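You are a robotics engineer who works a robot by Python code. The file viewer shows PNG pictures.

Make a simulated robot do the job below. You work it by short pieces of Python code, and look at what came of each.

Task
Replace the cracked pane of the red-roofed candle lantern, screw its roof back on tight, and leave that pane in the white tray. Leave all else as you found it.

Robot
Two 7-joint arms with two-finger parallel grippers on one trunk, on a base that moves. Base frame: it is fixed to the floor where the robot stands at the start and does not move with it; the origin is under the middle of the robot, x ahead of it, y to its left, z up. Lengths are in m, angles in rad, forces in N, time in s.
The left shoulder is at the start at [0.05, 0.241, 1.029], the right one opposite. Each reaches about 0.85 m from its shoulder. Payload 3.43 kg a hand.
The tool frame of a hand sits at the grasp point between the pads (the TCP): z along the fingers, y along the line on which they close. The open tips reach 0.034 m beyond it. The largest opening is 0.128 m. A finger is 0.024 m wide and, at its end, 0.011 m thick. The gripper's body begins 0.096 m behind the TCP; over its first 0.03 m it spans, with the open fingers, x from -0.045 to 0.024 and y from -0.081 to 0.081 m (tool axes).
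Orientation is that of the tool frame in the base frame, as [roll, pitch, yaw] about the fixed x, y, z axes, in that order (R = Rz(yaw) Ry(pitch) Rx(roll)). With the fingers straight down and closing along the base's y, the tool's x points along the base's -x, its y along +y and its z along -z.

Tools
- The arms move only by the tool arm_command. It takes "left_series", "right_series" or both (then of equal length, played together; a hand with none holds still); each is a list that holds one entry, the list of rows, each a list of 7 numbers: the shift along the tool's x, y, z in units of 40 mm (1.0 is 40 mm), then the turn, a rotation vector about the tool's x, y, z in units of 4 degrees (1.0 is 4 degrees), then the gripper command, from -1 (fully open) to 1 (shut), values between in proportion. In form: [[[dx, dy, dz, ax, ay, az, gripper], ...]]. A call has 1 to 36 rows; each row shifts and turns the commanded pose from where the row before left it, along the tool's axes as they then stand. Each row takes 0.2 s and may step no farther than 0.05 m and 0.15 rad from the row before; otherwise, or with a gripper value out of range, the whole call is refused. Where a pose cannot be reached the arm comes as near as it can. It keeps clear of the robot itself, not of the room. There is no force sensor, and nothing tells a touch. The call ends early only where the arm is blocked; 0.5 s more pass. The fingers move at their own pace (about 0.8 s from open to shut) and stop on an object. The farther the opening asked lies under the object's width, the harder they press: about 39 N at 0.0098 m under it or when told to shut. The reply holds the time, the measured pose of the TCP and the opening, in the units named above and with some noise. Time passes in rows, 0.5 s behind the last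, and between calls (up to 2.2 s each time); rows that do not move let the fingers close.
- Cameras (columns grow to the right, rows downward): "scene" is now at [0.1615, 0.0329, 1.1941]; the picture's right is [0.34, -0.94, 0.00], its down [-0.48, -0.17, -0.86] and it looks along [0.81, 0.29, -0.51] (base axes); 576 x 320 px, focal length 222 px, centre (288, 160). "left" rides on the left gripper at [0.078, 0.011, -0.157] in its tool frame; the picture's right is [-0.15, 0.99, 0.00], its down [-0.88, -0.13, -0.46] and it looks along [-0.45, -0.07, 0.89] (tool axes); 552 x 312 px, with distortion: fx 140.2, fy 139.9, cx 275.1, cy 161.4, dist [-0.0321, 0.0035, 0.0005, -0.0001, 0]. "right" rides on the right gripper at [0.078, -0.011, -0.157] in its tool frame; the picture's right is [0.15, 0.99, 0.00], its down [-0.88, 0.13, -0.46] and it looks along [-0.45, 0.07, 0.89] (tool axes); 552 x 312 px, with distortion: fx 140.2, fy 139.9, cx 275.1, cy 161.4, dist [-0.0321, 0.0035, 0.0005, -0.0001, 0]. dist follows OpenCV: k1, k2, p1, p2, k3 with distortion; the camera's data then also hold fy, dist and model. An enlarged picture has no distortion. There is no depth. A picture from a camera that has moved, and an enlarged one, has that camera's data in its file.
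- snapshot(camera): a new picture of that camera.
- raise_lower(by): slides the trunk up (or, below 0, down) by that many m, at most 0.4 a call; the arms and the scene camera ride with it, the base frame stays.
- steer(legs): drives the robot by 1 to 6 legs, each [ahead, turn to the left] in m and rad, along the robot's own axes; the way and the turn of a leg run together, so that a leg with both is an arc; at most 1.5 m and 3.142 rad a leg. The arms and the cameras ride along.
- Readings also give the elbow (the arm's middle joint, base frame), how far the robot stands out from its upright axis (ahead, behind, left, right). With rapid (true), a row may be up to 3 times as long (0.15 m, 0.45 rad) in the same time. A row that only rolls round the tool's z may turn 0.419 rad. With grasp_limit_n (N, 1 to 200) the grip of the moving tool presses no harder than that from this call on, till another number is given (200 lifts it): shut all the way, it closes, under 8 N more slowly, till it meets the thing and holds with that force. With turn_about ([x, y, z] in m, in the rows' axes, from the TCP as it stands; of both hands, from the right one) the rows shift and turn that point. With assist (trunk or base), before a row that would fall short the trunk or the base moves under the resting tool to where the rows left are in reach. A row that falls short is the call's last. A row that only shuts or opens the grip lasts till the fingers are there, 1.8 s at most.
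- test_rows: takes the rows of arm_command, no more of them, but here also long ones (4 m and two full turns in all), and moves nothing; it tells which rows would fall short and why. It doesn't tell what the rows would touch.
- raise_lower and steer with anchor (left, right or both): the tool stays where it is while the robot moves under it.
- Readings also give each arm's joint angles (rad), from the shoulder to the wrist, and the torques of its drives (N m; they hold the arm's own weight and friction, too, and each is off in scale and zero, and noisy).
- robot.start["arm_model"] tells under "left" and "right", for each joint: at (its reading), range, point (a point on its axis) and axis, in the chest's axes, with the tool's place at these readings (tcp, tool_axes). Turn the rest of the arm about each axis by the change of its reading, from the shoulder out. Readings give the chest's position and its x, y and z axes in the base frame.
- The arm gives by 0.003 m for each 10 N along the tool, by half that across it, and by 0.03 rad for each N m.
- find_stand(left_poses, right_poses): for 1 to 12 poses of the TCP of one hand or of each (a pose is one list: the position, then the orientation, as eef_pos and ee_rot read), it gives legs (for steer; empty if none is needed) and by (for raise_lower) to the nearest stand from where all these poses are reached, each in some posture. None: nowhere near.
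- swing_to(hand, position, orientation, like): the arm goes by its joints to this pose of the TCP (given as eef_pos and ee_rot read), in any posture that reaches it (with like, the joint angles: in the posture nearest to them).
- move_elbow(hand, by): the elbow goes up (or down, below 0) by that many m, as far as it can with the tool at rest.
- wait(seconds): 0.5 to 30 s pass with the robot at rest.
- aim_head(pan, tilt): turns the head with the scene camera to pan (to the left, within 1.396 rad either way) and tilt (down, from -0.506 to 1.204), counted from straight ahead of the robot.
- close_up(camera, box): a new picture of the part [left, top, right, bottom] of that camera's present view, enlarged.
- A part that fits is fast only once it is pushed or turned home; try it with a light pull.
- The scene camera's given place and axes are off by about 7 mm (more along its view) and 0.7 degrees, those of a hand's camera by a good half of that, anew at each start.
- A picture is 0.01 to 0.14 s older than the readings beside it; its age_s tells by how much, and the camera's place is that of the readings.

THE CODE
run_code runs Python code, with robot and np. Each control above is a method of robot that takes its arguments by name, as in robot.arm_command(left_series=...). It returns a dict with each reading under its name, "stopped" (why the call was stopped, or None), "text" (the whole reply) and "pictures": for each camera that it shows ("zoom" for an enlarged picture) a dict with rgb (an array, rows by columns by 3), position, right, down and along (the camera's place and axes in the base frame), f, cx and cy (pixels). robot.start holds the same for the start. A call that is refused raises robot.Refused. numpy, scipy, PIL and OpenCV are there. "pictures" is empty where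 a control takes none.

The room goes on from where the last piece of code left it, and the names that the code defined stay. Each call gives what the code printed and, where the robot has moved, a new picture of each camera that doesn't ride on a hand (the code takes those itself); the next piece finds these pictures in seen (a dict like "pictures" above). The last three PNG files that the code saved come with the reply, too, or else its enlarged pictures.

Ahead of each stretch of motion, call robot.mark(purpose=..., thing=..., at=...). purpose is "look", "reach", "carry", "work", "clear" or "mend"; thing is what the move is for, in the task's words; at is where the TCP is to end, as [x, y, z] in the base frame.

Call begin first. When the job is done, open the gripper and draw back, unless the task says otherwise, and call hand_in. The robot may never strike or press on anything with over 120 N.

Request:
begin()

```text
The code runs in /workdir/runs/start0.
time_s: 0.0
left_eef_pos: [0.3781, 0.2259, 1.1698]
left_ee_rot: [-3.138, -0.002, 3.14]
left_finger_gap: 0.128
left_joint angles: [2.677, 0.595, -1.986, 1.361, 2.402, -2.011, 0.761]
left_joint torques: [9.29, -2.07, 3.64, -3.46, 0.01, -0.09, -0.02]
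left_elbow: [0.1766, 0.3977, 1.263]
right_eef_pos: [0.3036, -0.0321, 1.2049]
right_ee_rot: [3.139, -0.001, 3.141]
right_finger_gap: 0.1282
right_joint angles: [2.637, 0.178, -1.646, 1.196, -0.576, 2.011, -1.927]
right_joint torques: [8.49, 3.13, 2.84, -4.5, 0.08, -0.02, 0.02]
right_elbow: [0.2024, -0.2759, 1.2964]
trunk travel left (down, up): [-0.2, 0.201]
robot x, y, heading: [-0.0001, -0.0017, -0.002]
stands out: [0.426, 0.28, 0.472, 0.34]
chest position: [-0.0002, 0.0005, 1.0281]
chest axes: [[1.0, 0.0, 0.0], [0.0, 1.0, 0.0], [0.0, 0.0, 1.0]]
head pan, tilt: [0.346, 0.532]
at 0 s; pictures: scene
```

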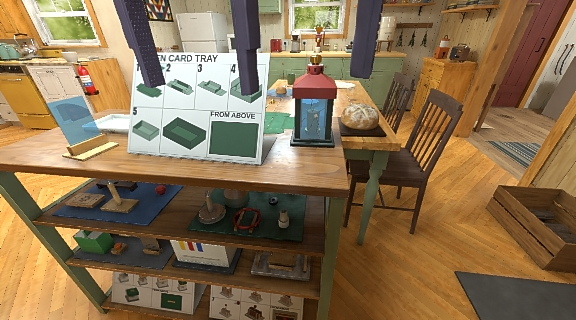

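```python
import json
print({k:v for k,v in robot.start.items() if k not in('pictures',)})
p=robot.start['pictures']['scene']
print({k:v for k,v in p.items() if k!='rgb'})
r=robot.close_up(camera='scene',box=[260,20,380,160])
r=robot.close_up(camera='scene',box=[30,80,170,175])
r=robot.close_up(camera='scene',box=[0,0,288,200])
```

```text
{'stopped': None, 'text': 'time_s: 0.0\nleft_eef_pos: [0.3781, 0.2259, 1.1698]\nleft_ee_rot: [-3.138, -0.002, 3.14]\nleft_finger_gap: 0.128\nleft_joint angles: [2.677, 0.595, -1.986, 1.361, 2.402, -2.011, 0.761]\nleft_joint torques: [9.29, -2.07, 3.64, -3.46, 0.01, -0.09, -0.02]\nleft_elbow: [0.1766, 0.3977, 1.263]\nright_eef_pos: [0.3036, -0.0321, 1.2049]\nright_ee_rot: [3.139, -0.001, 3.141]\nright_finger_gap: 0.1282\nright_joint angles: [2.637, 0.178, -1.646, 1.196, -0.576, 2.011, -1.927]\nright_joint torques: [8.49, 3.13, 2.84, -4.5, 0.08, -0.02, 0.02]\nright_elbow: [0.2024, -0.2759, 1.2964]\ntrunk travel left (down, up): [-0.2, 0.201]\nrobot x, y, heading: [-0.0001, -0.0017, -0.002]\nstands out: [0.426, 0.28, 0.472, 0.34]\nchest position: [-0.0002, 0.0005, 1.0281]\nchest axes: [[1.0, 0.0, 0.0], [0.0, 1.0, 0.0], [0.0, 0.0, 1.0]]\nhead pan, tilt: [0.346, 0.532]', 'time_s': 0.0, 'left_eef_pos': [0.3781, 0.2259, 1.1698], 'left_ee_rot': [-3.138, -0.002, 3.14], 'left_finger_gap': 0.128, 'left_joint angles': [2.677, 0.595, -1.986, 1.361, 2.402, -2.011, 0.761], 'left_joint torques': [9.29, -2.07, 3.64, -3.46, 0.01, -0.09, -0.02], 'left_elbow': [0.1766, 0.3977, 1.263], 'right_eef_pos': [0.3036, -0.0321, 1.2049], 'right_ee_rot': [3.139, -0.001, 3.141], 'right_finger_gap': 0.1282, 'right_joint angles': [2.637, 0.178, -1.646, 1.196, -0.576, 2.011, -1.927], 'right_joint torques': [8.49, 3.13, 2.84, -4.5, 0.08, -0.02, 0.02], 'right_elbow': [0.2024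, -0.2759, 1.2964], 'trunk travel left (down, up)': [-0.2, 0.201], 'robot x, y, heading': [-0.0001, -0.0017, -0.002], 'stands out': [0.426, 0.28, 0.472, 0.34], 'chest position': [-0.0002, 0.0005, 1.0281], 'chest axes': [[1.0, 0.0, 0.0], [0.0, 1.0, 0.0], [0.0, 0.0, 1.0]], 'head pan, tilt': [0.346, 0.532], 'arm_model': {'left': {'at': [2.67803, 0.59551, -1.98688, 1.36048, 2.40122, -2.0101, 0.76149], 'range': [[-1.15192, 2.96706], [-0.40143, 2.56563], [-2.56563, 2.56563], [0.03491, 2.51327], [-2.86234, 2.86234], [-2.00713, 2.00713], [-3.00197, 3.00197]], 'point': [[0.05, 0.1768, 0.0], [0.05, 0.2412, 0.0], [0.0844, 0.2933, 0.0689], [0.1766, 0.3999, 0.2351], [0.2443, 0.3542, 0.2894], [0.3779, 0.227, 0.3764], [0.3779, 0.2268, 0.3214]], 'axis': [[0.0, -1.0, 0.0], [-0.8944, 0.0, 0.4472], [-0.3702, -0.5609, -0.7405], [0.7168, 0.3346, -0.6118], [-0.6552, 0.6235, -0.4266], [-0.6902, -0.7236, 0.0024], [0.0006, 0.0027, 1.0]], 'slides': [False, False, False, False, False, False, False], 'tcp': [0.3778, 0.2263, 0.1404], 'tool_axes': [[-1.0, 0.0004, 0.0006], [0.0004, 1.0, -0.0027], [-0.0006, -0.0027, -1.0]]}, 'right': {'at': [2.63754, 0.1782, -1.64654, 1.19485, -0.57666, 2.00992, -1.92754], 'range': [[-1.15192, 2.96706], [-0.40143, 2.56563], [-2.56563, 2.56563], [0.03491, 2.51327], [-2.86234, 2.86234], [-2.00713, 2.00713], [-3.00197, 3.00197]], 'point': [[0.05, -0.1767, 0.0], [0.05, -0.2411, 0.0], [0.0942, -0.2576, 0.0801], [0.2004, -0.2765, 0.2695], [0.2384, -0.2056, 0.3256], [0.3028, -0.0327, 0.4126], [0.3028, -0.0326, 0.3576]], 'axis': [[0.0, -1.0, 0.0], [0.8756, 0.0, -0.483], [0.4754, -0.1773, 0.8617], [-0.8666, 0.0745, 0.4934], [0.3156, 0.8477, 0.4263], [-0.9372, 0.3488, 0.0001], [0.0003, 0.0012, -1.0]], 'slides': [False, False, False, False, False, False, False], 'tcp': [0.3029, -0.0324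, 0.1766], 'tool_axes': [[-1.0, -0.0003, -0.0003], [-0.0003, 1.0, 0.0012], [0.0003, 0.0012, -1.0]]}}}
{'position': array([0.1615, 0.0329, 1.1941]), 'right': array([ 0.3387, -0.9409,  0.    ]), 'down': array([-0.478 , -0.1721, -0.8614]), 'along': array([ 0.8104,  0.2918, -0.508 ]), 'f': 221.9, 'cx': 288.0, 'cy': 160.0, 'age_s': 0.092}
at 0 s; pictures: 002_zoom.png, 003_zoom.png, 004_zoom.png
```

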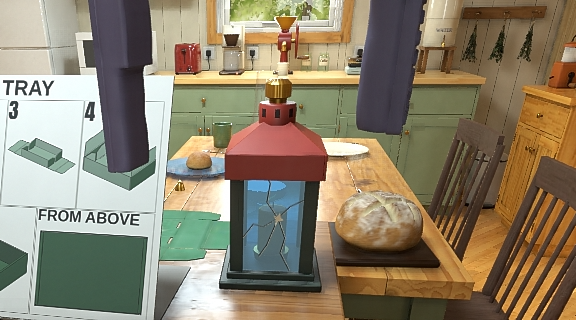

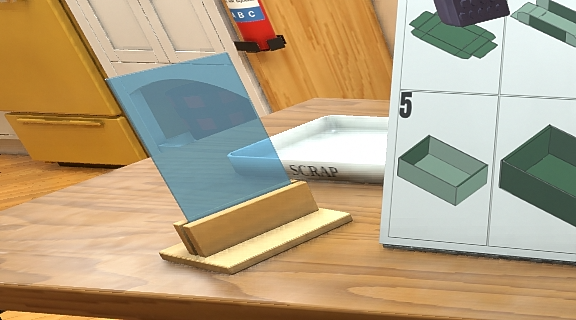

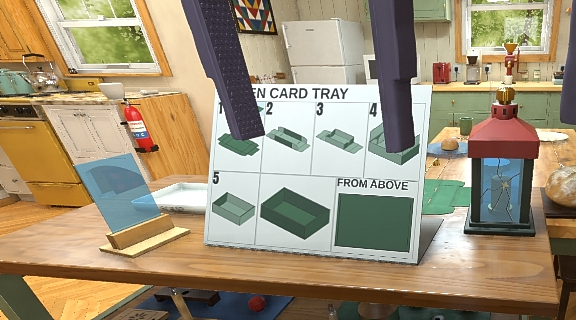

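```python
from PIL import Image
import cv2
def save(p,name,s=1):
    im=Image.fromarray(np.asarray(p['rgb']).astype(np.uint8))
    if s!=1: im=im.resize((int(im.width*s),int(im.height*s)),Image.LANCZOS)
    im.save(name)
Z={}
def cu(cam,box,name=None,s=2):
    r=robot.close_up(camera=cam,box=box)
    p=r['pictures']['zoom']
    if name: 
        Z[name]=p; save(p,name+'.png',s)
    return p
def snap(cam,name=None,s=2):
    r=robot.snapshot(camera=cam)
    p=r['pictures'][cam]
    if name:
        Z[name]=p; save(p,name+'.png',s)
    return p
cu('scene',[268,45,364,105],'a1')
cu('scene',[268,95,364,155],'a2')
snap('right','a3')
print({k:v for k,v in Z['a1'].items() if k!='rgb'},Z['a1']['rgb'].shape)
print({k:v for k,v in Z['a3'].items() if k!='rgb'})
```

```text
{'position': array([0.1615, 0.0329, 1.1941]), 'right': array([ 0.3387, -0.9409,  0.    ]), 'down': array([-0.478 , -0.1721, -0.8614]), 'along': array([ 0.8104,  0.2918, -0.508 ]), 'f': 1183.5, 'cx': 138.7, 'cy': 613.3, 'age_s': 0.092} (320, 576, 3)
{'position': array([ 0.2252, -0.0448,  1.3625]), 'right': array([-0.1475,  0.9891,  0.0013]), 'down': array([0.8802, 0.1307, 0.4562]), 'along': array([ 0.451 ,  0.0684, -0.8899]), 'f': 140.2, 'cx': 275.1, 'cy': 161.4, 'fy': 139.9, 'dist': array([-0.0321,  0.0035,  0.0005, -0.0001,  0.    ]), 'model': 'radial', 'age_s': 0.104}
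at 0 s; pictures: a1.png, a2.png, a3.png
```

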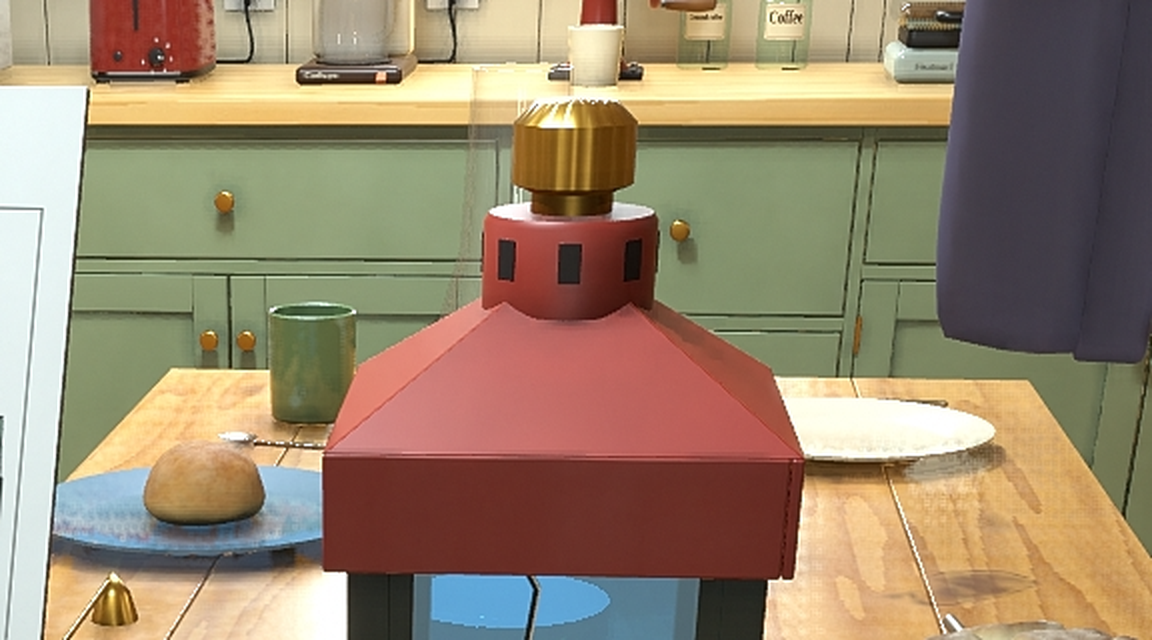

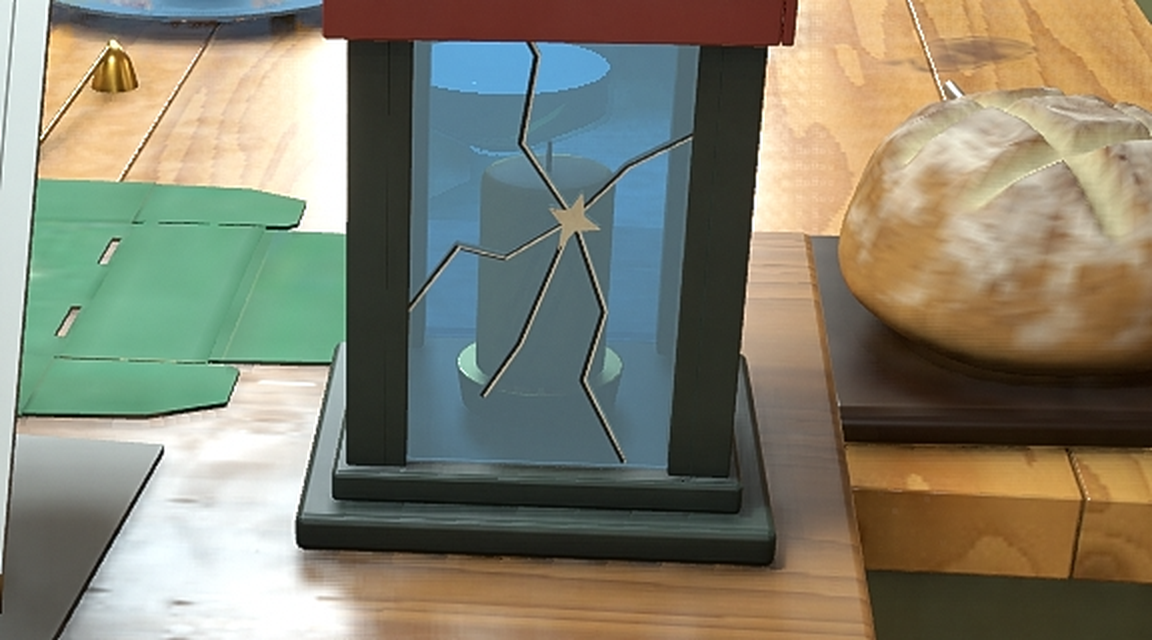

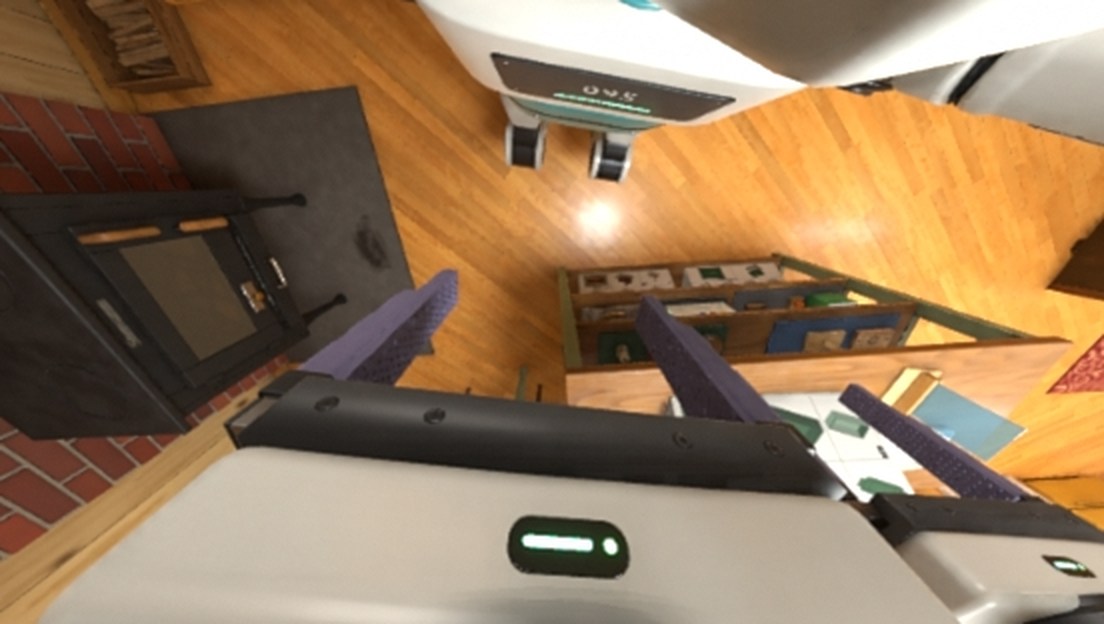

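```python
snap('left','a4')
cu('left',[180,80,372,220],'a5')
snap('scene','a6')
print({k:v for k,v in Z['a4'].items() if k!='rgb'})
```

```text
{'position': array([0.3008, 0.2395, 1.3249]), 'right': array([ 0.1472,  0.9891, -0.0032]), 'down': array([ 0.8815, -0.1297,  0.454 ]), 'along': array([ 0.4487, -0.0696, -0.891 ]), 'f': 140.2, 'cx': 275.1, 'cy': 161.4, 'fy': 139.9, 'dist': array([-0.0321,  0.0035,  0.0005, -0.0001,  0.    ]), 'model': 'radial', 'age_s': 0.109}
at 0 s; pictures: a4.png, a5.png, a6.png
```

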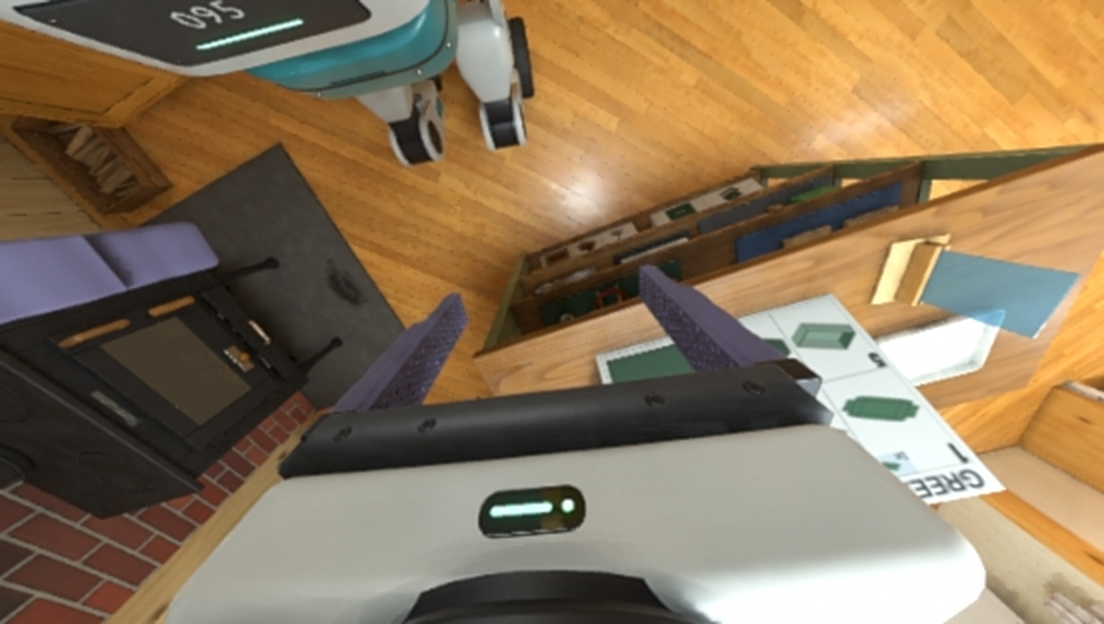

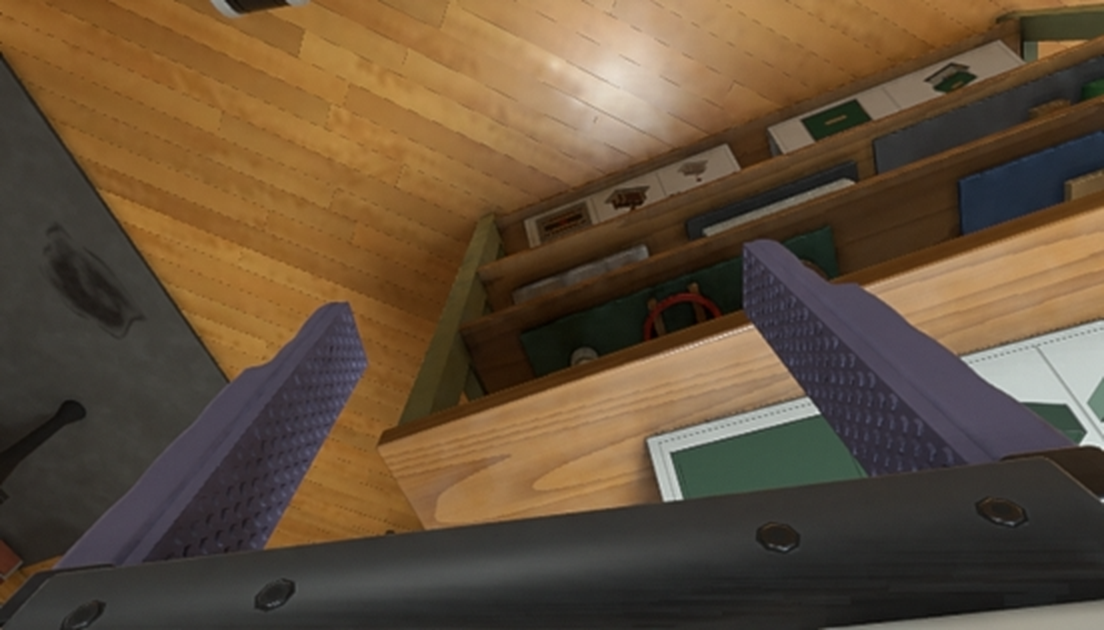

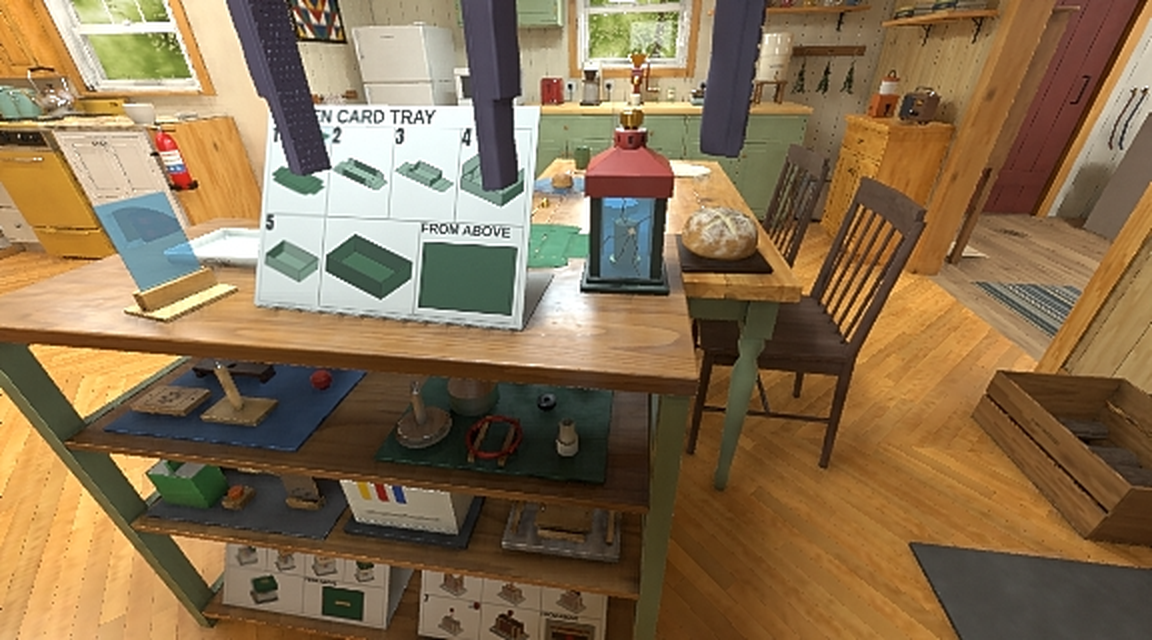

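```python
def ray(p,u,v,s=1):
    # u,v in saved picture (scaled by s)
    u=(u+0.5)/s-0.5+0.0; v=(v+0.5)/s-0.5
    if 'dist' in p and p['dist'] is not None:
        K=np.array([[p['f'],0,p['cx']],[0,p.get('fy',p['f']),p['cy']],[0,0,1]])
        x,y=cv2.undistortPoints(np.array([[[u,v]]],float),K,np.array(p['dist'],float))[0,0]
    else:
        x=(u-p['cx'])/p['f']; y=(v-p['cy'])/p.get('fy',p['f'])
    d=np.array(p['along'])+x*np.array(p['right'])+y*np.array(p['down'])
    return np.array(p['position'],float),d/np.linalg.norm(d)
def R_(n,u,v,s=2): return ray(Z[n],u,v,s)
def tri(*rays):
    A=np.zeros((3,3));b=np.zeros(3)
    for o,d in rays:
        M=np.eye(3)-np.outer(d,d);A+=M;b+=M@o
    x=np.linalg.solve(A,b)
    return x,[round(float(np.linalg.norm(np.cross(x-o,d))),4) for o,d in rays]
def onz(r,z):
    o,d=r; return o+d*(z-o[2])/d[2]
def proj(p,X,s=2):
    X=np.array(X,float)-p['position']
    x,y,z=X@p['right'],X@p['down'],X@p['along']
    x/=z;y/=z
    if 'dist' in p and p['dist'] is not None:
        k1,k2,p1,p2,k3=p['dist'];r2=x*x+y*y;k=1+k1*r2+k2*r2*r2+k3*r2**3
        x,y=x*k+2*p1*x*y+p2*(r2+2*x*x),y*k+p1*(r2+2*y*y)+2*p2*x*y
    return np.array([(p['cx']+p['f']*x+0.5)*s-0.5,(p['cy']+p.get('fy',p['f'])*y+0.5)*s-0.5])
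np.set_printoptions(precision=4,suppress=True)
print('corner',tri(R_('a6',697,381),R_('a5',378,447),R_('a3',566,376)))
print('sign br',tri(R_('a6',522,330),R_('a5',646,437)))
print('sign bl',tri(R_('a6',254,304),R_('a4',833,294)))
cu('left',[410,95,552,195],'b1')
cu('scene',[30,85,150,170],'b2')
cu('right',[400,160,540,240],'b3')
```

```text
corner (array([0.5884, 0.0423, 0.8755]), [0.0028, 0.0045, 0.0048])
sign br (array([0.6079, 0.2753, 0.8805]), [0.0048, 0.0048])
sign bl (array([0.5481, 0.6993, 0.8739]), [0.0073, 0.0073])
at 0 s; pictures: b1.png, b2.png, b3.png
```

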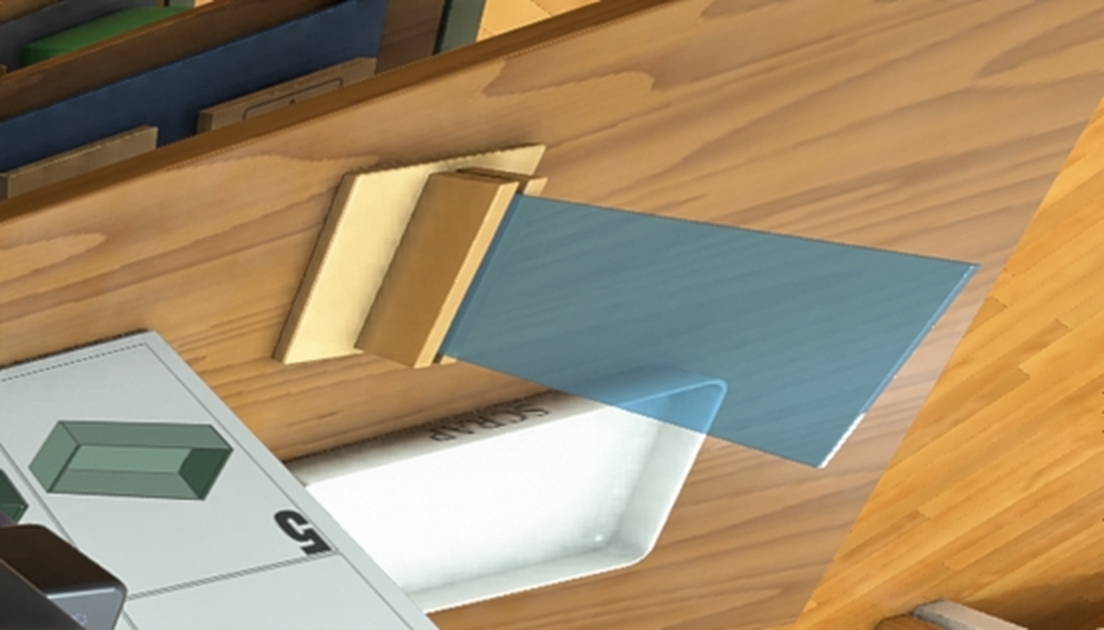

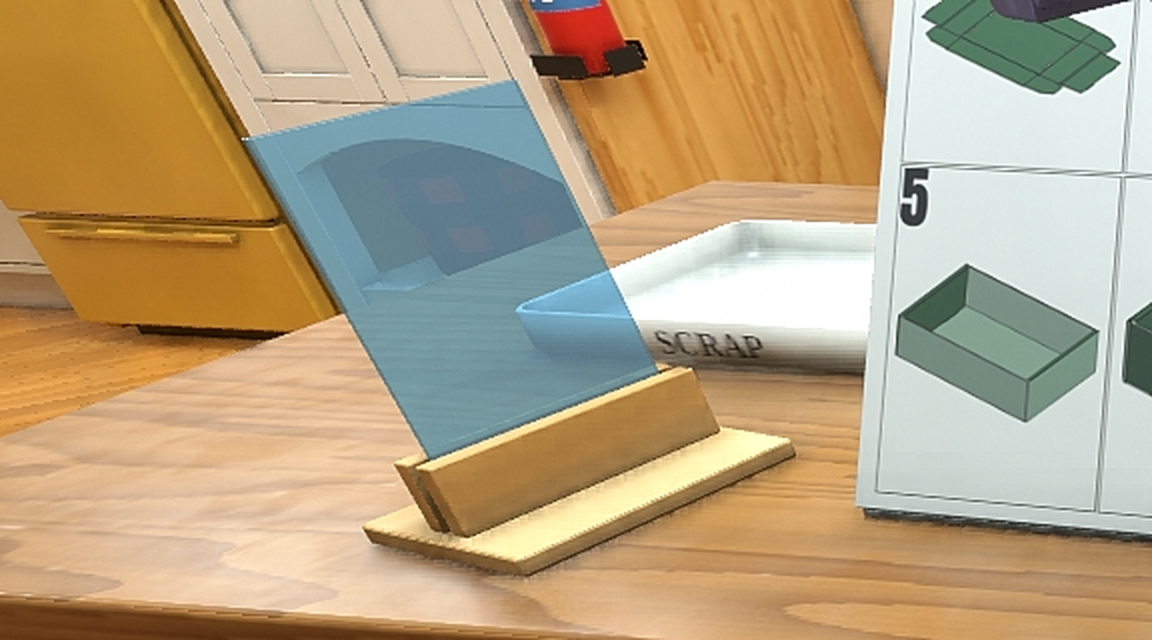

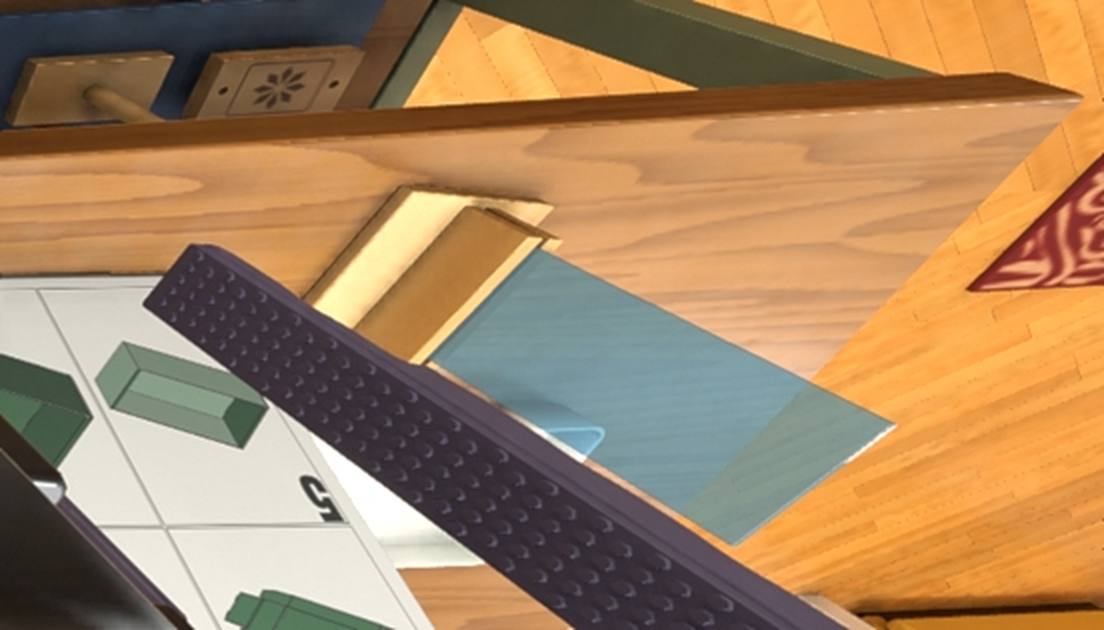

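```python
print('pane top near',tri(R_('b1',978,265),R_('b2',245,139),R_('b3',895,427)))
print('pane top far',tri(R_('b1',822,467),R_('b2',516,80),R_('b3',735,545)))
print('pane bot near',tri(R_('b1',521,194),R_('b2',428,458),R_('b3',541,247)))
print('pane bot far',tri(R_('b1',440,353),R_('b2',658,372)))
print('holder corner near-left',tri(R_('b1',545,145),R_('b2',363,528),R_('b3',553,205)))
print('holder corner near-right',tri(R_('b1',345,175),R_('b2',524,560),R_('b3',402,186)))
print('holder corner far-right',tri(R_('b1',277,362),R_('b2',793,440)))
print('tray near left',tri(R_('b1',724,382),R_('b2',518,308),R_('b3',603,430)))
print('tray far left',tri(R_('b1',645,560),R_('b2',740,222)))
H=0.876
for n,uv in dict(bl=(297,548),br=(775,566)).items(): print(n,onz(R_('a2',*uv),H))
print('counter FL',onz(R_('b3',1078,97),H))
print('counter BR',onz(R_('a2',806,235),H))
print('counter FR',onz(R_('a6',697,381),H))
print('counter BL',onz(R_('b2',707,182),H))
print('sign foot',onz(R_('a2',163,448),H),onz(R_('a6',522,330),H),onz(R_('a6',254,304),H))
print('green card',onz(R_('a2',235,405),H),onz(R_('a2',20,415),H),onz(R_('a2',303,222),H))
```

```text
pane top near (array([0.475 , 0.8186, 1.0374]), [0.0037, 0.0135, 0.012])
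pane top far (array([0.5603, 0.8211, 1.0369]), [0.0034, 0.0144, 0.0128])
pane bot near (array([0.4721, 0.8092, 0.9181]), [0.0032, 0.0137, 0.0115])
pane bot far (array([0.567 , 0.822 , 0.9056]), [0.0077, 0.0077])
holder corner near-left (array([0.4606, 0.8534, 0.8859]), [0.0036, 0.0143, 0.0117])
holder corner near-right (array([0.4596, 0.752 , 0.8904]), [0.0036, 0.0122, 0.009])
holder corner far-right (array([0.5769, 0.7702, 0.8772]), [0.0075, 0.0075])
tray near left (array([0.6109, 1.0008, 0.9013]), [0.004, 0.0162, 0.0139])
tray far left (array([0.7638, 1.0617, 0.88  ]), [0.0086, 0.0086])
bl [0.7507 0.2391 0.876 ]
br [0.787  0.1042 0.876 ]
counter FL [0.3498 1.1336 0.876 ]
counter BR [1.0744 0.1404 0.876 ]
counter FR [0.5873 0.0394 0.876 ]
counter BL [0.8218 1.1575 0.876 ]
sign foot [0.8027 0.303  0.876 ] [0.6199 0.2768 0.876 ] [0.5505 0.6891 0.876 ]
green card [0.8426 0.2934 0.876 ] [0.8109 0.3573 0.876 ] [1.0217 0.332  0.876 ]
at 0 s; pictures: none, as the robot has not moved
```

```python
print('wheels',onz(R_('a3',527,168),0.05),onz(R_('a3',610,182),0.05),onz(R_('a4',420,163),0.05),onz(R_('a4',505,148),0.05),onz(R_('a4',530,60),0.1))
print('floor: table leg',onz(R_('a6',722,488),0),'chair',onz(R_('a6',822,467),0),onz(R_('a6',690,452),0),'hearth',onz(R_('a6',910,543),0),onz(R_('a3',357,87),0),onz(R_('a3',415,285),0))
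print('counter leg',onz(R_('a5',490,213),0),onz(R_('a6',210,625),0))
def onplane(r,p0,n):
    o,d=r; return o+d*((np.array(p0)-o)@n)/(d@n)
bl=onz(R_('a2',297,548),H);br=onz(R_('a2',775,566),H)
ev=(bl-br)/np.linalg.norm(bl-br);eu=np.array([ev[1],-ev[0],0]);W=np.linalg.norm(bl-br)
C=(bl+br)/2+eu*W/2
print(W,C,np.degrees(np.arctan2(eu[1],eu[0])))
def loc(X): return np.array([(X-C)@eu,(X-C)@ev,X[2]-H])
for nm,n,uv,du in [('post L bot','a2',(347,463),-.057),('post R bot','a2',(729,476),-.057),('post L in','a2',(406,463),-.057),('post R in','a2',(668,474),-.057),('post L top','a2',(347,41),-.057),('post R top','a2',(765,46),-.057),('skirt BL','a1',(323,570),-.064),('skirt BR','a1',(794,578),-.064),('skirt TL','a1',(323,456),-.064),('skirt TR','a1',(803,460),-.064),('chim L','a1',(485,215),0),('chim R','a1',(657,215),0),('chim bot L','a1',(483,305),0),('knob L','a1',(513,122),0),('knob R','a1',(638,122),0),('knob botL','a1',(513,182),0),('knob top','a1',(576,100),0),('neck','a1',(531,205),0),('neck R','a1',(612,205),0)]:
    print(nm,loc(onplane(R_(n,*uv),C+eu*du,eu)))
print('sign top',tri(R_('a4',1003,490),R_('a6',283,104)))
```

```text
wheels [ 0.1905 -0.1472  0.05  ] [0.1905 0.2043 0.05  ] [ 0.1513 -0.272   0.05  ] [0.1539 0.0767 0.05  ] [-0.0826  0.222   0.1   ]
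floor: table leg [ 1.2236 -0.0841  0.    ] chair [ 1.4274 -0.3974  0.    ] [1.3433 0.0332 0.    ] hearth [ 1.21   -0.6043  0.    ] [-0.0019 -0.8417  0.    ] [ 0.7987 -0.6624  0.    ]
counter leg [0.5825 0.0676 0.    ] [0.3818 1.0659 0.    ]
0.1396060297870195 [0.8362 0.1898 0.876 ] 15.06260723789421
post L bot [-0.057   0.0561  0.0222]
post R bot [-0.057  -0.0554  0.0223]
post L in [-0.057   0.0387  0.0228]
post R in [-0.057  -0.0378  0.0222]
post L top [-0.057   0.0579  0.1464]
post R top [-0.057  -0.0529  0.1475]
skirt BL [-0.064   0.0639  0.1492]
skirt BR [-0.064  -0.0595  0.1499]
skirt TL [-0.064   0.0642  0.1787]
skirt TR [-0.064  -0.0584  0.1799]
chim L [-0.      0.0251  0.2287]
chim R [ 0.     -0.021   0.2292]
chim bot L [-0.      0.0246  0.2058]
knob L [-0.      0.0187  0.2517]
knob R [ 0.     -0.0142  0.2519]
knob botL [0.    0.018 0.237]
knob top [0.     0.0024 0.2571]
neck [0.     0.0128 0.2314]
neck R [-0.     -0.0088  0.2316]
sign top (array([0.7067, 0.7183, 1.1349]), [0.0137, 0.0137])
at 0 s; pictures: none, as the robot has not moved
```

```python
from scipy.spatial.transform import Rotation as Rot, Slerp
from scipy.optimize import least_squares
AM=robot.start['arm_model']
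print(np.array(AM['left']['tool_axes']))
def fk(h,q,full=False):
    m=AM[h];R=np.eye(3);t=np.zeros(3);pts=[]
    for i in range(7):
        a=np.array(m['axis'][i]);a/=np.linalg.norm(a);p=np.array(m['point'][i])
        pts.append(R@p+t)
        Ri=Rot.from_rotvec(a*(q[i]-m['at'][i])).as_matrix()
        t=t+R@(p-Ri@p);R=R@Ri
    P=R@np.array(m['tcp'])+t;Q=R@np.array(m['tool_axes']).T
    return (P,Q,pts) if full else (P,Q)
def Rz(a): return Rot.from_euler('z',a).as_matrix()
def ik(h,P,Q,base,q0,zc):
    # base=(x,y,heading), zc chest height
    Rb=Rz(base[2]);Pc=Rb.T@(np.array(P)-[base[0],base[1],zc]);Qc=Rb.T@Q
    rg=np.array(AM[h]['range']);q0=np.clip(q0,rg[:,0]+.03,rg[:,1]-.03)
    def f(q):
        p,r=fk(h,q)
        return np.r_[p-Pc,0.2*Rot.from_matrix(r@Qc.T).as_rotvec(),0.002*(q-q0)]
    s=least_squares(f,q0,bounds=(rg[:,0]+.02,rg[:,1]-.02))
    return s.x,np.linalg.norm(s.fun[:6]),Rb@fk(h,s.x,True)[2][3]+[base[0],base[1],zc]
CA=np.radians(12.3);O=np.array([0.587,0.04,0])
def cf(u,v,z=0): return O+Rz(CA)@np.array([u,v,z])
def tocf(X): return Rz(CA).T@(np.array(X)-O)
def down(yaw): return Rz(yaw)@np.diag([-1.,1,-1])
def horiz(yaw,pitch=0):
    # fingers along heading yaw, pitched down, camera on top
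    return Rz(yaw)@Rot.from_euler('y',pitch).as_matrix()@np.array([[0,0,1],[0,-1,0],[1,0,0.]])
LY=np.radians(15)
qL0=np.array(robot.start['left_joint angles']);qR0=np.array(robot.start['right_joint angles'])
for (u,v,hd) in [(-.33,.12,30),(-.31,.12,20),(-.33,.15,40),(-.31,.1,10)]:
  for zc in (1.15,1.22):
    b=np.r_[cf(u,v)[:2],CA+np.radians(hd)]
    print('stand',u,v,hd,zc,b)
    q,e,el=ik('right',[C[0],C[1],1.145],down(b[2]),b,qR0,zc);print('  knob',q,round(e,4),el)
    q,e,el=ik('right',np.r_[(C-eu*.05)[:2],1.23],down(LY+np.pi/2),b,qR0,zc);print('  pane',q,round(e,4),el)
    q,e,el=ik('left',np.r_[(C-eu*.06)[:2],.97],horiz(LY,0.2),b,qL0,zc);print('  hold',q,round(e,4),el)
    q,e,el=ik('left',np.r_[(C-eu*.015)[:2],1.093],horiz(LY,0.0),b,q,zc);print('  chim',q,round(e,4),el)
```

```text
[[-1.      0.0004  0.0006]
 [ 0.0004  1.     -0.0027]
 [-0.0006 -0.0027 -1.    ]]
stand -0.33 0.12 30 1.15 [0.239  0.0869 0.7383]
  knob [ 2.2829  0.7221 -2.0129  1.2228 -1.1036  1.8024 -2.7043] 0.0 [ 0.7081 -0.0709  1.3033]
  pane [ 2.1745  0.8489 -1.4322  1.6333 -1.2317  1.9871 -2.982 ] 0.1011 [ 0.7187 -0.0995  1.277 ]
  hold [ 0.9899 -0.3814 -1.5718  1.382   2.8105  1.2827  1.3998] 0.0009 [0.3771 0.3575 0.9962]
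  chim [ 1.2494 -0.3814 -1.507   1.3548  2.8423  1.1838  1.455 ] 0.0137 [0.4008 0.3791 1.0626]
stand -0.33 0.12 30 1.22 [0.239  0.0869 0.7383]
  knob [ 2.211   0.7981 -2.0604  1.3823 -1.1474  1.6492 -2.6496] 0.0 [ 0.7194 -0.0854  1.3493]
  pane [ 1.9808  0.8844 -1.3513  1.7466 -1.3286  1.9871 -2.982 ] 0.0872 [ 0.7336 -0.0966  1.3083]
  hold [ 0.7593 -0.3778 -1.548   1.2404  2.5677  1.1322  1.4197] 0.0001 [0.3463 0.3309 1.0167]
  chim [ 1.0873 -0.3814 -1.5697  1.2759  2.6781  1.1274  1.5255] 0.0121 [0.3873 0.3668 1.0897]
stand -0.31 0.12 20 1.15 [0.2586 0.0912 0.5637]
  knob [ 2.2133  0.4679 -1.9773  1.0872 -1.0304  1.7599 -2.5884] 0.0 [ 0.6925 -0.0658  1.3144]
  pane [ 2.0477  0.631  -1.2777  1.5644 -1.2876  1.9871 -2.982 ] 0.104 [ 0.7133 -0.1047  1.2752]
  hold [ 0.9037 -0.2111 -1.486   1.5916  2.7128  1.4483  1.3294] 0.0001 [0.4164 0.3764 0.9664]
  chim [ 1.0936 -0.2676 -1.366   1.5233  2.7028  1.3768  1.2833] 0.0 [0.448  0.3769 1.0186]
stand -0.31 0.12 20 1.22 [0.2586 0.0912 0.5637]
  knob [ 2.1411  0.5377 -2.0185  1.2574 -1.0736  1.6041 -2.5242] 0.0 [ 0.7062 -0.0806  1.3614]
  pane [ 1.8868  0.6494 -1.2425  1.6731 -1.3819  1.9871 -2.982 ] 0.0905 [ 0.7276 -0.1015  1.3064]
  hold [ 0.6814 -0.2013 -1.4522  1.4636  2.4887  1.2761  1.3519] 0.0001 [0.3766 0.3548 0.9887]
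  chim [ 0.859  -0.2611 -1.3535  1.4527  2.4721  1.2425  1.3022] 0.0 [0.4156 0.3588 1.0309]
stand -0.33 0.15 40 1.15 [0.2326 0.1163 0.9128]
  knob [ 2.4355  1.0899 -2.0203  1.4557 -1.2289  1.9431 -2.8   ] 0.0 [ 0.7321 -0.0676  1.2656]
  pane [ 2.5734  1.1108 -1.8302  1.7817 -1.122   1.9871 -2.982 ] 0.1016 [ 0.7206 -0.0869  1.2778]
  hold [ 0.1858 -0.3814 -0.9822  1.5101  0.0629 -0.4039  2.982 ] 0.1068 [0.2144 0.273  0.8754]
  chim [ 0.6175 -0.3814 -0.9914  1.3889  0.3885 -0.3009  2.982 ] 0.1297 [0.2811 0.3592 0.9269]
stand -0.33 0.15 40 1.22 [0.2326 0.1163 0.9128]
  knob [ 2.3589  1.1876 -2.072   1.6048 -1.2864  1.8015 -2.7636] 0.0 [ 0.7374 -0.0844  1.3069]
  pane [ 2.3303  1.1885 -1.6901  1.9051 -1.2227  1.9871 -2.982 ] 0.0869 [ 0.7361 -0.0848  1.3105]
  hold [ 0.6757 -0.3814 -1.5708  1.2897  2.545   0.8636  1.3441] 0.047 [0.2855 0.36   1.0013]
  chim [ 1.022  -0.3814 -1.5706  1.3448  2.655   0.8394  1.4712] 0.0674 [0.3246 0.4105 1.0738]
stand -0.31 0.1 10 1.15 [0.2628 0.0717 0.3892]
  knob [ 2.1156  0.0774 -1.971   0.6739 -0.9671  1.791  -2.5886] 0.0001 [ 0.6522 -0.0354  1.3042]
  pane [ 1.9518  0.3577 -1.154   1.4324 -1.4207  1.9871 -2.982 ] 0.119 [ 0.6874 -0.1137  1.2678]
  hold [ 0.8766  0.0041 -1.4159  1.7853  2.6815  1.5621  1.3116] 0.0001 [0.4469 0.3878 0.954 ]
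  chim [ 1.0689 -0.0342 -1.3077  1.7357  2.6896  1.4992  1.2447] 0.0 [0.482  0.3898 1.0058]
stand -0.31 0.1 10 1.22 [0.2628 0.0717 0.3892]
  knob [ 2.0523  0.1724 -1.9938  0.9126 -1.0005  1.6192 -2.4899] 0.0 [ 0.6705 -0.0599  1.3556]
  pane [ 1.8177  0.3635 -1.1603  1.5308 -1.5072  1.9871 -2.982 ] 0.1065 [ 0.6999 -0.1104  1.3001]
  hold [ 0.658   0.0061 -1.3733  1.6592  2.4718  1.3829  1.3385] 0.0001 [0.4026 0.3705 0.977 ]
  chim [ 0.8377 -0.0344 -1.2842  1.6667  2.4698  1.3563  1.2639] 0.0 [0.4449 0.3747 1.0173]
at 0 s; pictures: none, as the robot has not moved
```

```python
cu('left',[140,0,320,100],'c1')
cu('right',[220,10,400,110],'c2')
```

```text
at 0 s; pictures: c1.png, c2.png
```

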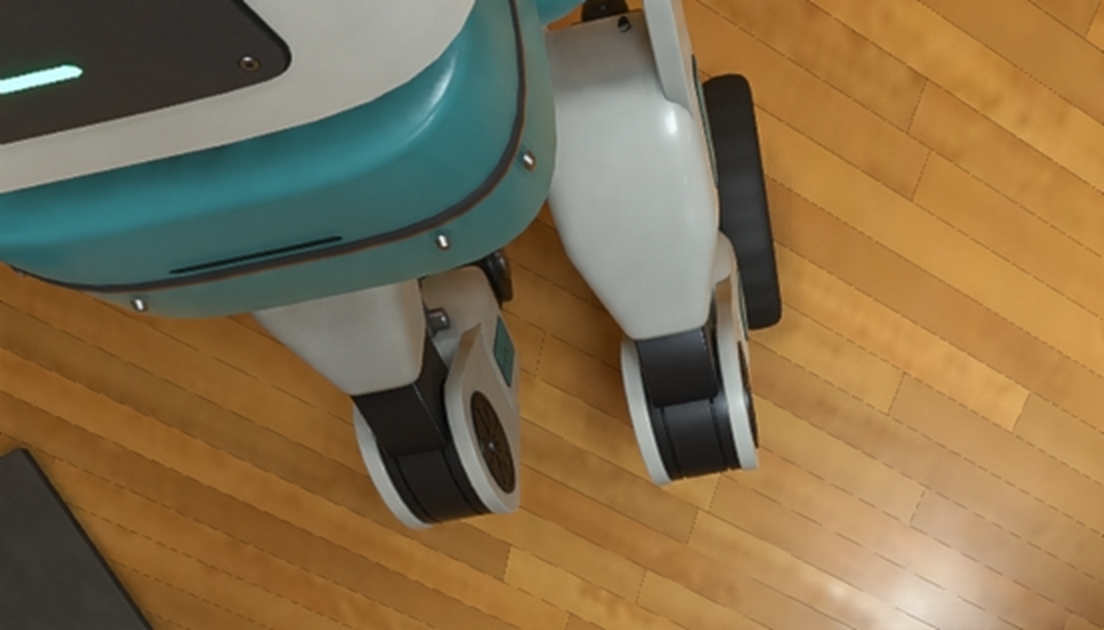

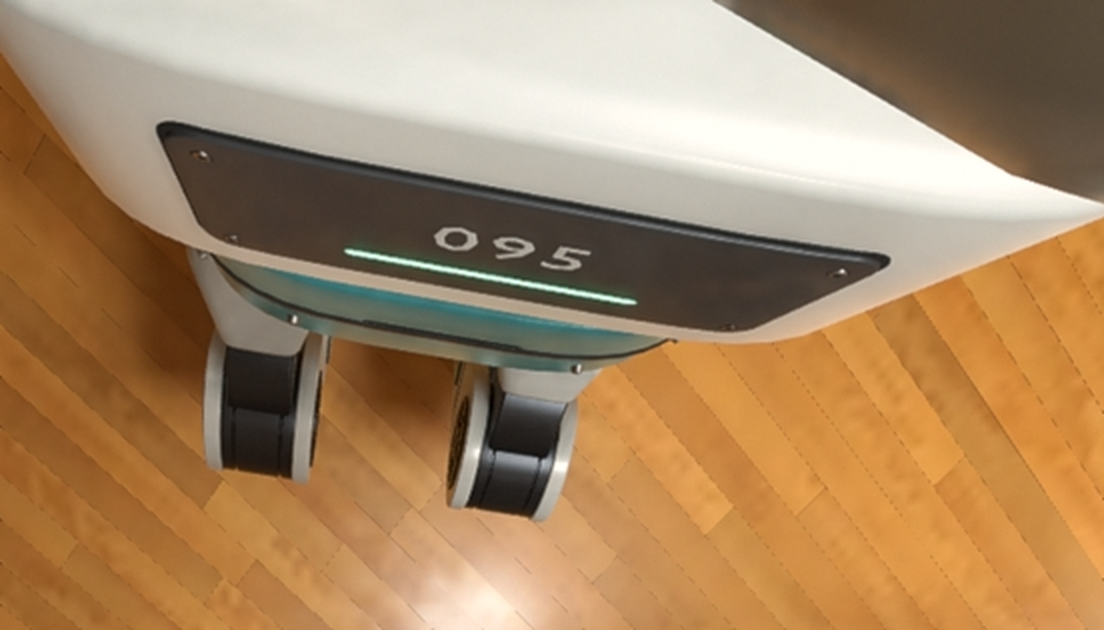

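```python
S={}
def upd(r):
    for k,v in r.items():
        if k not in('pictures','text'): S[k]=v
    if r.get('stopped'): print('STOPPED',r['stopped'])
    return r
def show():
    for k in ['time_s','left_eef_pos','left_ee_rot','left_finger_gap','left_joint angles','left_joint torques','right_eef_pos','right_ee_rot','right_finger_gap','right_joint angles','right_joint torques','robot x, y, heading','chest position']:
        print(k,S.get(k))
robot.mark(purpose='reach',thing='red-roofed candle lantern',at=[0.836,0.19,1.145])
upd(robot.raise_lower(by=0.17))
r=upd(robot.steer(legs=[[0.285,0.50]]))
r=upd(robot.aim_head(pan=-0.3,tilt=0.68))
print(r['text'])
```

```text
time_s: 6.3
left_eef_pos: [0.4985, 0.4504, 1.3388]
left_ee_rot: [-3.139, -0.001, -2.644]
left_finger_gap: 0.128
left_joint angles: [2.679, 0.592, -1.984, 1.349, 2.402, -2.018, 0.757]
left_joint torques: [9.37, -1.92, 3.62, -3.44, 0.01, -0.09, -0.04]
left_elbow: [0.2382, 0.5044, 1.4333]
right_eef_pos: [0.5563, 0.1863, 1.3747]
right_ee_rot: [3.14, 0.0, -2.642]
right_finger_gap: 0.1282
right_joint angles: [2.637, 0.175, -1.642, 1.182, -0.579, 2.019, -1.929]
right_joint torques: [8.2, 3.3, 2.68, -4.33, 0.07, 0.0, 0.01]
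right_elbow: [0.5824, -0.0723, 1.466]
trunk travel left (down, up): [-0.368, 0.033]
robot x, y, heading: [0.2774, 0.0701, 0.499]
stands out: [0.426, 0.28, 0.471, 0.339]
chest position: [0.2754, 0.0697, 1.1959]
chest axes: [[0.8781, 0.4784, 0.0], [-0.4784, 0.8781, 0.0], [0.0, 0.0, 1.0]]
head pan, tilt: [-0.3, 0.681]
at 6 s; pictures: scene
```

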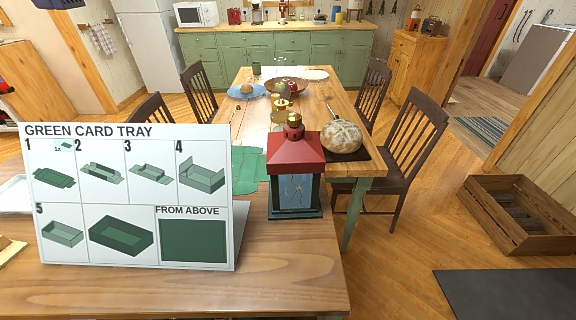

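```python
Z['d0']=seen['scene'];print({k:v for k,v in Z['d0'].items() if k!='rgb'})
cu('scene',[240,108,348,168],'d1')
cu('scene',[240,165,348,225],'d2')
cu('scene',[0,110,360,320],'d3')
```

```text
{'position': array([0.4264, 0.122 , 1.3478]), 'right': array([ 0.1974, -0.9803,  0.    ]), 'down': array([-0.6164, -0.1241, -0.7776]), 'along': array([ 0.7623,  0.1535, -0.6288]), 'f': 221.9, 'cx': 288.0, 'cy': 160.0, 'age_s': 0.109}
at 6 s; pictures: d1.png, d2.png, d3.png
```

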